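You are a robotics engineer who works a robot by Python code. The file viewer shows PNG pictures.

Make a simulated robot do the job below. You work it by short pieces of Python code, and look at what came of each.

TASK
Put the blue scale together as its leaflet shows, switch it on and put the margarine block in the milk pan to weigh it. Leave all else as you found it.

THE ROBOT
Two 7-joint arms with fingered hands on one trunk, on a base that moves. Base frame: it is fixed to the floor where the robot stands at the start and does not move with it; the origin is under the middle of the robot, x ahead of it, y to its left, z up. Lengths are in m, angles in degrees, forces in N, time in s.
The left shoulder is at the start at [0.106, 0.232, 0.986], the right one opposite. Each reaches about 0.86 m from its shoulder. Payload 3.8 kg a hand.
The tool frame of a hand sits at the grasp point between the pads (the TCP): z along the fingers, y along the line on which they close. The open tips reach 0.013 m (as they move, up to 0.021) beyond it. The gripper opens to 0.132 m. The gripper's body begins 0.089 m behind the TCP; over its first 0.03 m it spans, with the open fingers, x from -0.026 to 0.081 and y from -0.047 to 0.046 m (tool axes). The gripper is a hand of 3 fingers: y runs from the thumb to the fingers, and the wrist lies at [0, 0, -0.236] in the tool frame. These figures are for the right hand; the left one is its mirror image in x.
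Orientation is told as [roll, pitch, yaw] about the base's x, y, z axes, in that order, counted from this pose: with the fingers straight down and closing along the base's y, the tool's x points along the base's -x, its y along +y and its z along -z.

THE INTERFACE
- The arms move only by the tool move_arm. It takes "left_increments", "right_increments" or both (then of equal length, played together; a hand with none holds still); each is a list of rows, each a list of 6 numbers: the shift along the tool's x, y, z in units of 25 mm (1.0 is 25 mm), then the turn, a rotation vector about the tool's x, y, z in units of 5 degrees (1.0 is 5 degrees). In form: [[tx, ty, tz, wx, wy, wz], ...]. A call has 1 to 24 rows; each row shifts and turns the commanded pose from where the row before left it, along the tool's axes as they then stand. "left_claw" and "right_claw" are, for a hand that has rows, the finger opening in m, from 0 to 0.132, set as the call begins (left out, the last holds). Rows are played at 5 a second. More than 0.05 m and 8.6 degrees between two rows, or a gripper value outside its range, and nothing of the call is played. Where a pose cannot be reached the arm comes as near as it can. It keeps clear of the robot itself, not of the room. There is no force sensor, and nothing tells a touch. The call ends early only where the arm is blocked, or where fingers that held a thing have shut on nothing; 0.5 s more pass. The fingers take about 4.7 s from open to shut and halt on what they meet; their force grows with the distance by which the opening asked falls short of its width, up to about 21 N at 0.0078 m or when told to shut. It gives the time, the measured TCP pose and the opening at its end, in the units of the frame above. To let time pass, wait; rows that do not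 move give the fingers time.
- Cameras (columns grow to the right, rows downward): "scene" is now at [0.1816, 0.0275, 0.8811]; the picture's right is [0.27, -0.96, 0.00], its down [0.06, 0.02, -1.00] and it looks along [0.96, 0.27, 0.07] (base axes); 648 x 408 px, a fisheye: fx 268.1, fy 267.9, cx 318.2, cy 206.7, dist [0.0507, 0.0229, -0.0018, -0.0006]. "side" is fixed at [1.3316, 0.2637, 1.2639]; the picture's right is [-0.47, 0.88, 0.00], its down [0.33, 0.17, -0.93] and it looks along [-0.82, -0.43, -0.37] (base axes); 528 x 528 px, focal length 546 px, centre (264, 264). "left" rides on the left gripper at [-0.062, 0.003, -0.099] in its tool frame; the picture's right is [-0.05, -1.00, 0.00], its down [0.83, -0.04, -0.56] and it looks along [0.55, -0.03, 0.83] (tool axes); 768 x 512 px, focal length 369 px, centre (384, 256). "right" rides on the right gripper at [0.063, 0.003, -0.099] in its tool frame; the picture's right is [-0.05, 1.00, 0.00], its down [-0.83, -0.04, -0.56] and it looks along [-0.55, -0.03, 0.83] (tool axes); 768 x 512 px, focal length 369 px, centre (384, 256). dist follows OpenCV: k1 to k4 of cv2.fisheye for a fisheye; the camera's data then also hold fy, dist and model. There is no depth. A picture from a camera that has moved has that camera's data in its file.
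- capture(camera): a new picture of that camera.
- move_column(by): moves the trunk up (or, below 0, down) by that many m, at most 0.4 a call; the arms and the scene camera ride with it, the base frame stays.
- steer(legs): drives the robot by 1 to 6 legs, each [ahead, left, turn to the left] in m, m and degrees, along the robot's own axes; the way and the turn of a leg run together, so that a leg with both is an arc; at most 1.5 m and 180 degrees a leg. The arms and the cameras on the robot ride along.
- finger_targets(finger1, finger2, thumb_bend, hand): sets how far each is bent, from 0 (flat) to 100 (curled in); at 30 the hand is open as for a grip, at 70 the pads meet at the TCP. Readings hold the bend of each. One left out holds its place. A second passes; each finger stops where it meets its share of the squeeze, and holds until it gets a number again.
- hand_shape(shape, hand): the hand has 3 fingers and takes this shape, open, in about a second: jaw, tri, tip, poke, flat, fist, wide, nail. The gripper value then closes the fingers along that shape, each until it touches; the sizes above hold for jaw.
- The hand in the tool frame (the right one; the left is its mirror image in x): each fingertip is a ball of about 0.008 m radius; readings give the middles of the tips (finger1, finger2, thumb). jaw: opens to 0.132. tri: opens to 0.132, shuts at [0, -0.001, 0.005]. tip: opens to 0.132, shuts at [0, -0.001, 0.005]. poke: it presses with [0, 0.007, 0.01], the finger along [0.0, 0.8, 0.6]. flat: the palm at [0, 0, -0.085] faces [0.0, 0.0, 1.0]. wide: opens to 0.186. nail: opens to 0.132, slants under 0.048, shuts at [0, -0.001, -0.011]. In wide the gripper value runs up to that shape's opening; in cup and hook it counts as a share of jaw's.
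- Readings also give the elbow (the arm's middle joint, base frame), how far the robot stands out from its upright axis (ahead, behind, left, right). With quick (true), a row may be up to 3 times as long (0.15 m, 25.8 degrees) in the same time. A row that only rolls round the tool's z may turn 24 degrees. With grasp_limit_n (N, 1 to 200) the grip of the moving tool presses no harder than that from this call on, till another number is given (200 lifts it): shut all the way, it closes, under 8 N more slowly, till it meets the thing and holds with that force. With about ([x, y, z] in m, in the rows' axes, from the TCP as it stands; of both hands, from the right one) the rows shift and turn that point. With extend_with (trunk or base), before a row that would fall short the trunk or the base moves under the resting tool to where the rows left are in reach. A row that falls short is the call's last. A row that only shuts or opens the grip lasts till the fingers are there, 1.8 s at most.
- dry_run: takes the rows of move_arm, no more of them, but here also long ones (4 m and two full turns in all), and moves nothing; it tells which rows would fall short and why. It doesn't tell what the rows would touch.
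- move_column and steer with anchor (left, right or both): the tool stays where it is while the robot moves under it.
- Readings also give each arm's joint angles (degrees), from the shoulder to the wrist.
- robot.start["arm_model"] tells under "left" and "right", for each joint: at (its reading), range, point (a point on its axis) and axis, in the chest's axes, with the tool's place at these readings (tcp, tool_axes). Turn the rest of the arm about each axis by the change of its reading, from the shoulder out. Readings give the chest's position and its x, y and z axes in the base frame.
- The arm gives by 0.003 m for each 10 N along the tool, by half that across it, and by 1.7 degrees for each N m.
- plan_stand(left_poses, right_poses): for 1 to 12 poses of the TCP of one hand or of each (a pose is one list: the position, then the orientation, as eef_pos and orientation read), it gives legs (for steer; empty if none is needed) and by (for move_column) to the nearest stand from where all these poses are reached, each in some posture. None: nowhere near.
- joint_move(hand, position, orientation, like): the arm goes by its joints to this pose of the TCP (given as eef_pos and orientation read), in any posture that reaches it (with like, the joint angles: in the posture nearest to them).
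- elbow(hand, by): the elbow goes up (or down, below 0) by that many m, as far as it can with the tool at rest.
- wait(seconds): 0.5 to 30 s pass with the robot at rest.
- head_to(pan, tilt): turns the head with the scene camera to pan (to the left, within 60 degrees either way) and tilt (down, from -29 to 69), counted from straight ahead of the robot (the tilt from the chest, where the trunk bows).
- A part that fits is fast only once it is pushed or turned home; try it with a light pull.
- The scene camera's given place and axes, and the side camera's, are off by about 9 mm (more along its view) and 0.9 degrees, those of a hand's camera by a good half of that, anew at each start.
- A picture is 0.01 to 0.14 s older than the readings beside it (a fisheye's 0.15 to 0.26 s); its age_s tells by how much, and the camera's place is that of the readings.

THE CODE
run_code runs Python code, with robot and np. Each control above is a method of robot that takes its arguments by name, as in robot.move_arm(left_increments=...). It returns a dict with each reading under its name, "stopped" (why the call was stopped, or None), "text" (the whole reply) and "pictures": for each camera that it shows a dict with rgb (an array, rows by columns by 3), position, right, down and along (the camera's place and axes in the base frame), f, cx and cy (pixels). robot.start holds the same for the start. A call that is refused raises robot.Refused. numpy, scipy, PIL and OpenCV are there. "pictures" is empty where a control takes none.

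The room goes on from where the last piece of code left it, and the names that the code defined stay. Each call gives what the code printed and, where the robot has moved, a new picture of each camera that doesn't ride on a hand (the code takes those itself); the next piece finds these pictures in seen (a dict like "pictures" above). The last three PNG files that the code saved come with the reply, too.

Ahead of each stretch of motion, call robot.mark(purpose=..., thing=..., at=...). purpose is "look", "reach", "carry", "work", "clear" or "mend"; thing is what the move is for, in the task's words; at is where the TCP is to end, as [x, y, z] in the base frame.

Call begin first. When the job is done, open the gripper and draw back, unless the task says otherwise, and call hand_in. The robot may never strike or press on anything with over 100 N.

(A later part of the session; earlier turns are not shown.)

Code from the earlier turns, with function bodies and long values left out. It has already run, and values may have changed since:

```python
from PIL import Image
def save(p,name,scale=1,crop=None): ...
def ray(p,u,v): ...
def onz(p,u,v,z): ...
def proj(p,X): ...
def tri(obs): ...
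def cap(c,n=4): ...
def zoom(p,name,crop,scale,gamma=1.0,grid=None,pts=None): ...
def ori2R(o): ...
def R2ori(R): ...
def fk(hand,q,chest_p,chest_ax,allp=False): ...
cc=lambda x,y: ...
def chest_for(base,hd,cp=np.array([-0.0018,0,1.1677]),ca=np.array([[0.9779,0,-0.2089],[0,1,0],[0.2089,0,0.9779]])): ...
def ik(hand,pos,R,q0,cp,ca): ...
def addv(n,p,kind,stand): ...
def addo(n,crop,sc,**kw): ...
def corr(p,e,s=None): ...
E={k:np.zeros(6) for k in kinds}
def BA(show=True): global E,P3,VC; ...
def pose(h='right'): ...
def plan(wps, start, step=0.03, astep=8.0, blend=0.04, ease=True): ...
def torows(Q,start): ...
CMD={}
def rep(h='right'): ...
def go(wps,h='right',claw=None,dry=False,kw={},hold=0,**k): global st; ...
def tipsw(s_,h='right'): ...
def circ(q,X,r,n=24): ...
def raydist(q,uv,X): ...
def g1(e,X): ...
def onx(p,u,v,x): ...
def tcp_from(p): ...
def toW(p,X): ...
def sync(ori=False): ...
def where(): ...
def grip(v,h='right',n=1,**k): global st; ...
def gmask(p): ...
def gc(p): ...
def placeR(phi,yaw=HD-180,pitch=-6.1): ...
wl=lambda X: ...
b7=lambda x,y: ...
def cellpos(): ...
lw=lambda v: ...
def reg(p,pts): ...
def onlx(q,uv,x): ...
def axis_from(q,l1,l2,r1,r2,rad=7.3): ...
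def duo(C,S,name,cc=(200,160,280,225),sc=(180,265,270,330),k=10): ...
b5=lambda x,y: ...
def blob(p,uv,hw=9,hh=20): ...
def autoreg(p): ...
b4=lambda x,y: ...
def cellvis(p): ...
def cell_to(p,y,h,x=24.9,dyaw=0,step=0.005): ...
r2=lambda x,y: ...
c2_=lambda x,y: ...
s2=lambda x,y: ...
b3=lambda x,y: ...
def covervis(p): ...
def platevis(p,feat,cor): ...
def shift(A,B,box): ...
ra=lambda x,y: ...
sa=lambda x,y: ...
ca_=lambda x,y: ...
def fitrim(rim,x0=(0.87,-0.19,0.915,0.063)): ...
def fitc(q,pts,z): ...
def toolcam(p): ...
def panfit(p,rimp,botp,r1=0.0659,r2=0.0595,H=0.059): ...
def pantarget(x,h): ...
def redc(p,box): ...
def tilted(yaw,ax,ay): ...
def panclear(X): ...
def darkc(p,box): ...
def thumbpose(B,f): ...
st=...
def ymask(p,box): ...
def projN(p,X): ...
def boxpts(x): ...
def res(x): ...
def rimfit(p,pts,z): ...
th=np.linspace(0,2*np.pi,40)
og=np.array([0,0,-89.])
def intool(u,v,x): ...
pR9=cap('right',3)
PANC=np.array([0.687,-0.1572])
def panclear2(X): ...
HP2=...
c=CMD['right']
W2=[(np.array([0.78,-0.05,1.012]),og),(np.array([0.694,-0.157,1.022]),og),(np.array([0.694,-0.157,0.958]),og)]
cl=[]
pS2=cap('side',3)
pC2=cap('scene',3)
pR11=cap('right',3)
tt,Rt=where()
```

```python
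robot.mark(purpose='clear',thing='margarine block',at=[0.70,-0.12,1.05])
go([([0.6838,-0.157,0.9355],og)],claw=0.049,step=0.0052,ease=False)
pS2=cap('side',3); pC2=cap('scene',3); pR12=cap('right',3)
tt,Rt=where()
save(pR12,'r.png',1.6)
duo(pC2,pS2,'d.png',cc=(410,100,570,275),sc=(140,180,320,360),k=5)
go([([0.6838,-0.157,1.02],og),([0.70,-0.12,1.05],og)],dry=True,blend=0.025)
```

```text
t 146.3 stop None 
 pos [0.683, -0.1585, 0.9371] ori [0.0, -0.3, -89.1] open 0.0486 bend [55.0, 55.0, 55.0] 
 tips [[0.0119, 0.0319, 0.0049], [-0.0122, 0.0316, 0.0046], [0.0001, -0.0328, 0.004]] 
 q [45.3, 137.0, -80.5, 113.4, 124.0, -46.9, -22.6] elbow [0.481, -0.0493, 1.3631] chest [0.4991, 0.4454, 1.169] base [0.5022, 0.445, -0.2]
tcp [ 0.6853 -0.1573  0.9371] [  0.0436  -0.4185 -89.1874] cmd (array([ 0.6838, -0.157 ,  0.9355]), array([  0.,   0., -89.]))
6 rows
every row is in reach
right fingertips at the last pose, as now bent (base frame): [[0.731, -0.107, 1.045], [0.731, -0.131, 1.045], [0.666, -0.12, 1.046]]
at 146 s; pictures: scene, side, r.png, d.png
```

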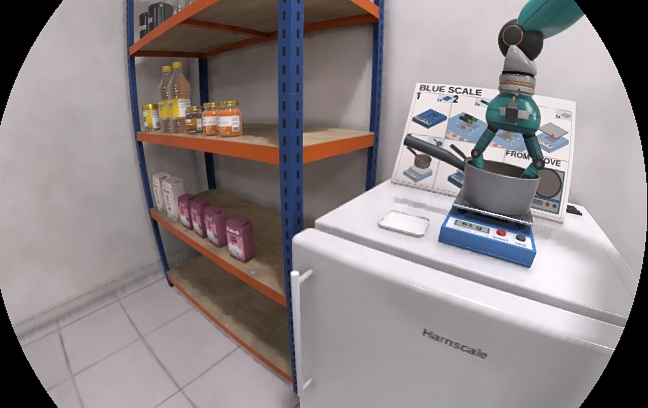

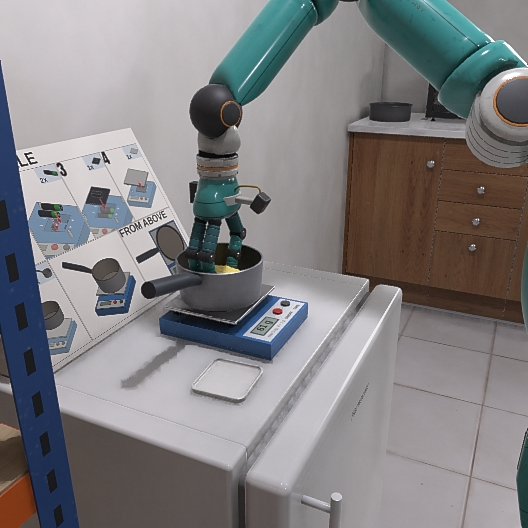

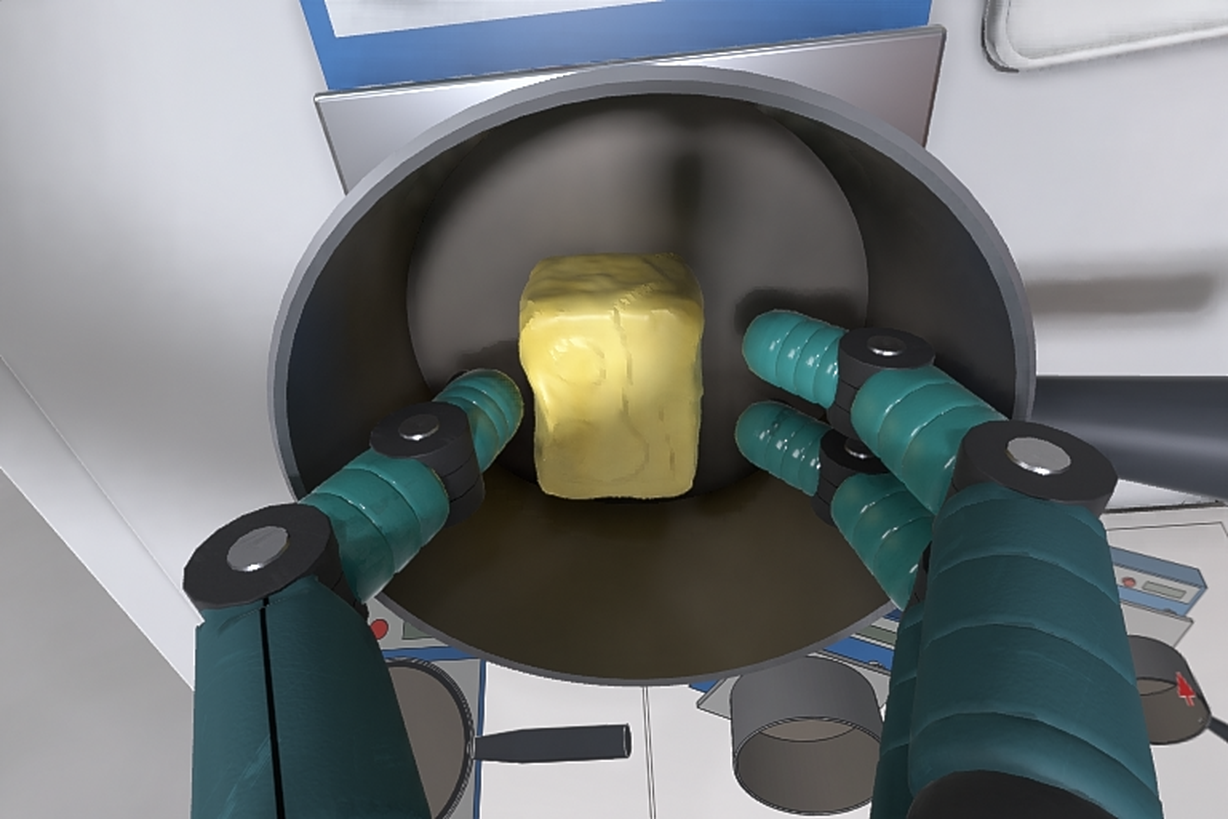

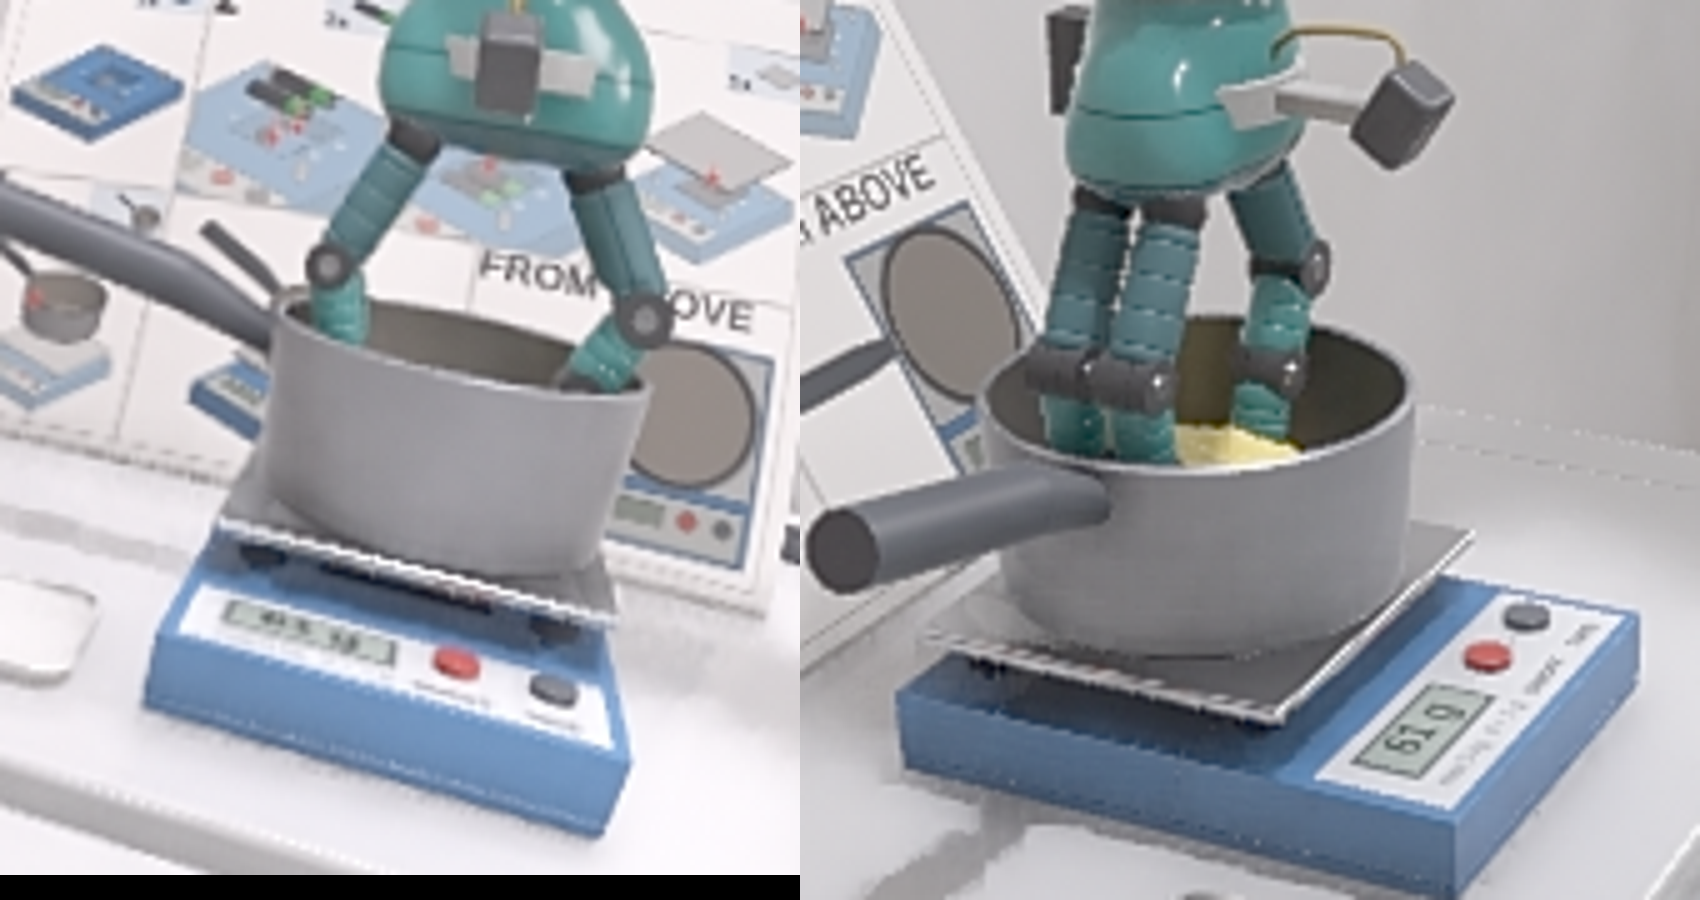

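```python
endp=np.array([0.72,-0.125,1.09])
c=CMD['right']
Qd=plan([([0.683,-0.157,0.99],og),(endp,og)],c,blend=0.005)
d=robot.dry_run(right_increments=torows(Qd,c));print(d['text'])
if 'every row is in reach' not in d['text']: endp=np.array([0.70,-0.12,1.05])
robot.mark(purpose='clear',thing='margarine block',at=list(endp))
go([([0.683,-0.157,0.99],og)],step=0.02)
go([(endp,og)],claw=0.11,step=0.016)
pS2=cap('side',3); pC2=cap('scene',3); pR13=cap('right',3)
save(pR13,'r.png',1.6)
duo(pC2,pS2,'d.png',cc=(370,60,590,275),sc=(0,120,340,420),k=3.5)
```

```text
every row is in reach
right fingertips at the last pose, as now bent (base frame): [[0.751, -0.112, 1.085], [0.751, -0.136, 1.085], [0.686, -0.125, 1.086]]
t 147.6 stop None 
 pos [0.6814, -0.1573, 0.9907] ori [0.0, -0.3, -89.1] open 0.0487 bend [55.0, 55.0, 55.0] 
 tips [[0.0122, 0.0328, 0.0054], [-0.0117, 0.0328, 0.0051], [0.0001, -0.0328, 0.004]] 
 q [48.0, 142.8, -76.8, 112.6, 128.0, -55.4, -25.5] elbow [0.4597, -0.0266, 1.3826] chest [0.4991, 0.4453, 1.169] base [0.5022, 0.445, -0.2]
t 149.6 stop None 
 pos [0.7196, -0.1243, 1.0903] ori [0.0, -0.3, -89.1] open 0.1098 bend [37.0, 37.0, 37.0] 
 tips [[0.012, 0.0632, 0.0049], [-0.0123, 0.0624, 0.0052], [-0.0002, -0.0631, 0.0039]] 
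 q [61.9, 142.5, -63.3, 109.5, 125.0, -79.5, -13.6] elbow [0.4369, -0.0322, 1.3635] chest [0.4995, 0.4453, 1.1687] base [0.5022, 0.445, -0.2]
at 150 s; pictures: scene, side, r.png, d.png
```

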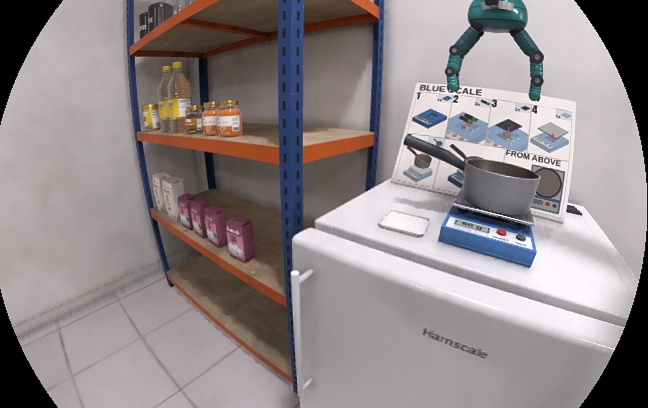

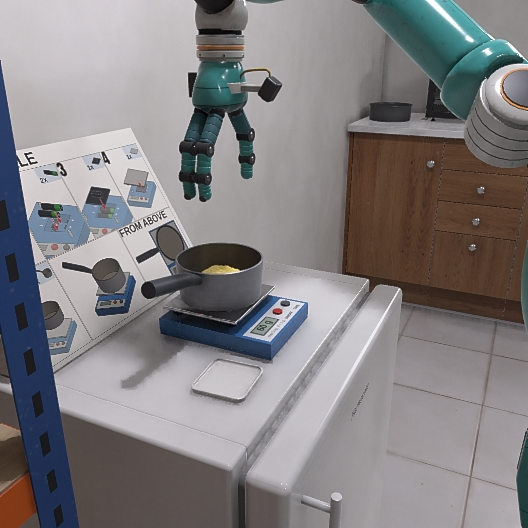

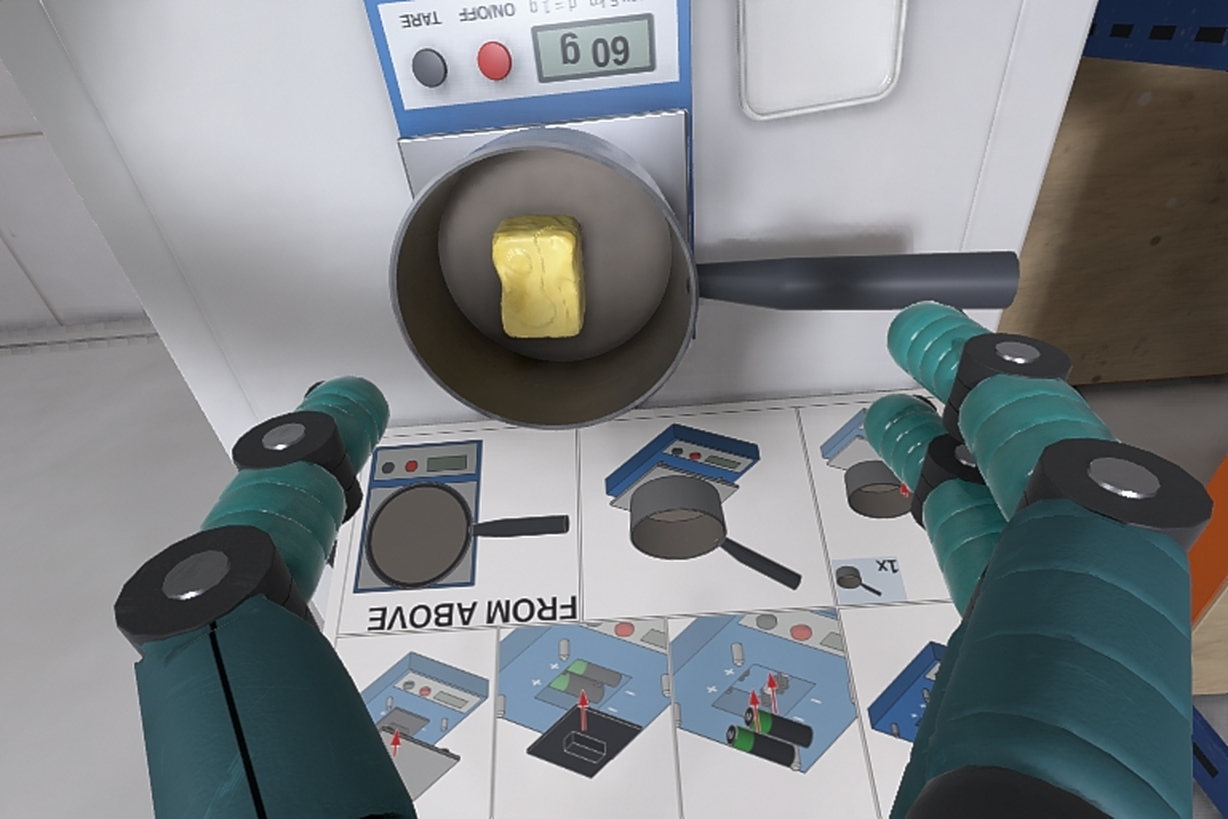

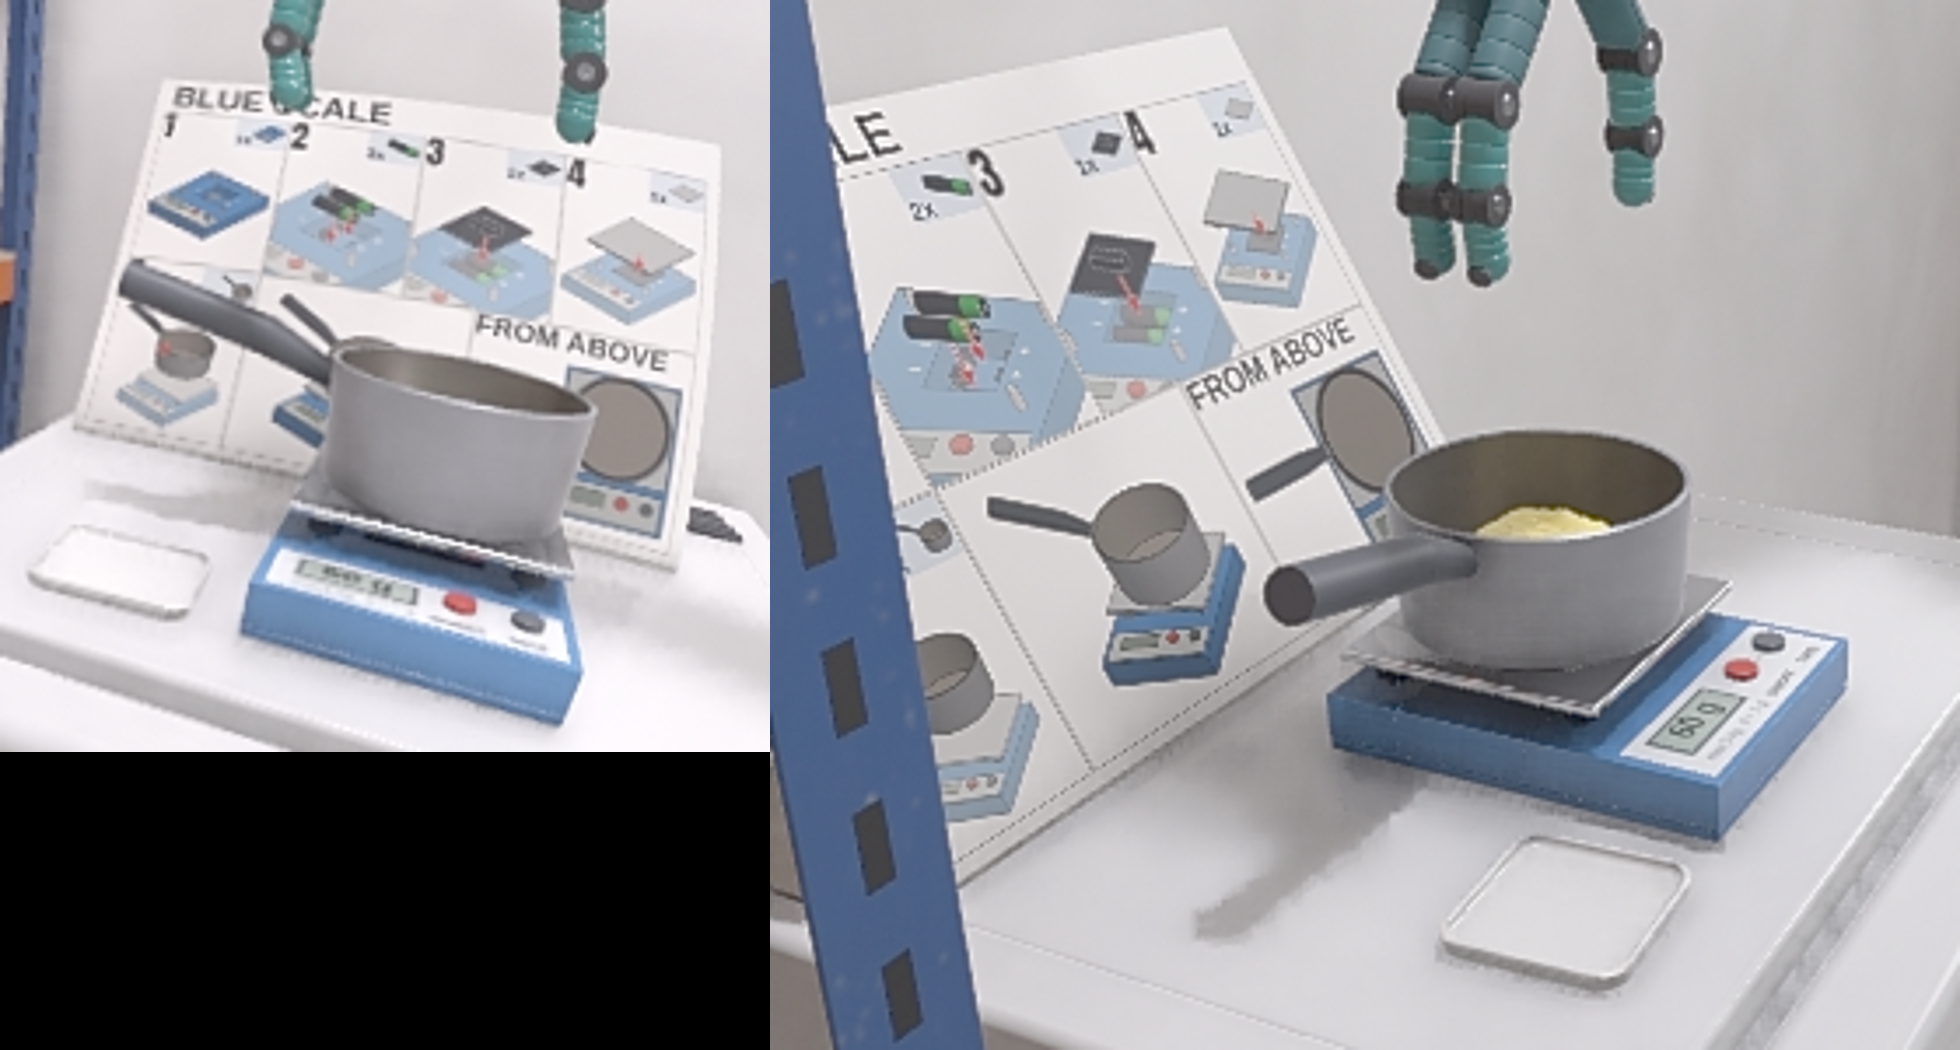

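```python
A=robot.start['pictures']['side']['rgb'];B=np.clip(pS2['rgb'],0,255).astype(np.uint8)
Image.fromarray(np.hstack([A,B])).resize((1056*2,528*2),Image.BICUBIC).save('cmp.png')
save(robot.start['pictures']['scene'],'sc0.png',2)
```

```text
at 150 s; pictures: sc0.png
```

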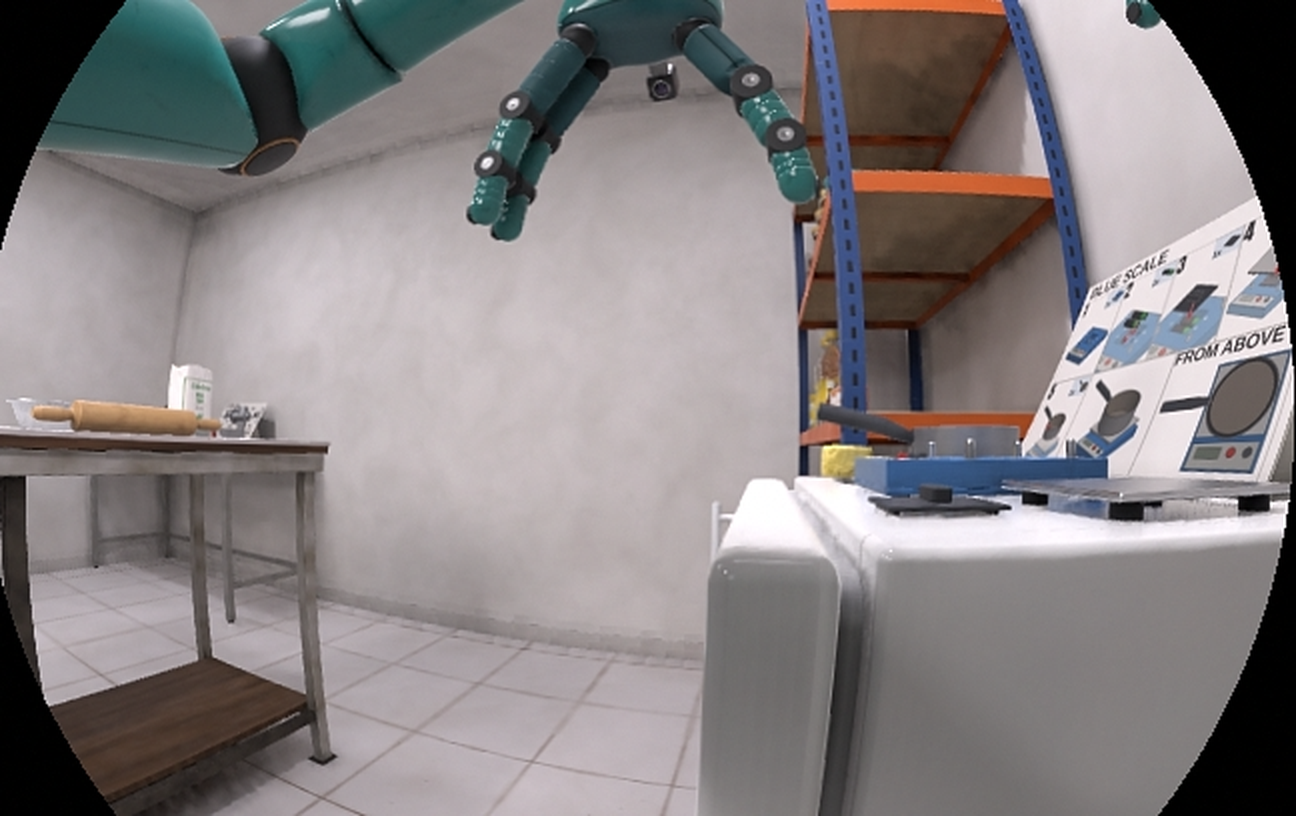

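```python
Image.fromarray(np.hstack([A,B])).resize((1800,900),Image.BICUBIC).save('cmp2.png')
```

```text
at 150 s; pictures: cmp2.png
```

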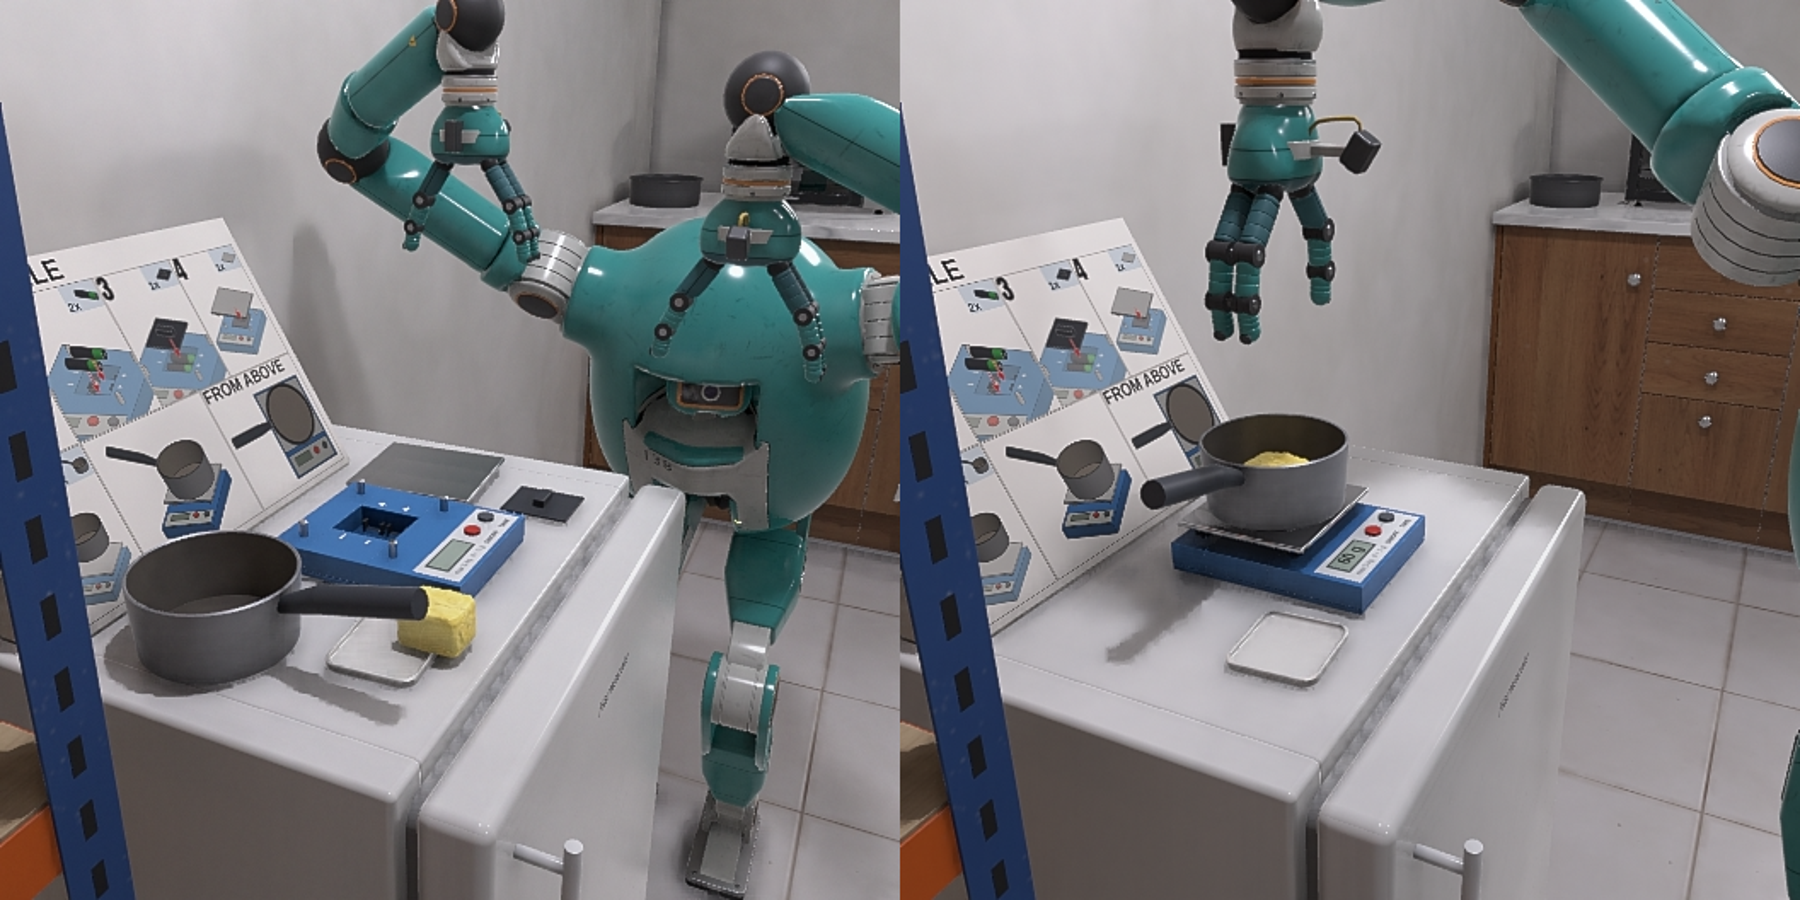

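Request:
hand_in()

```text
Handed in.
```

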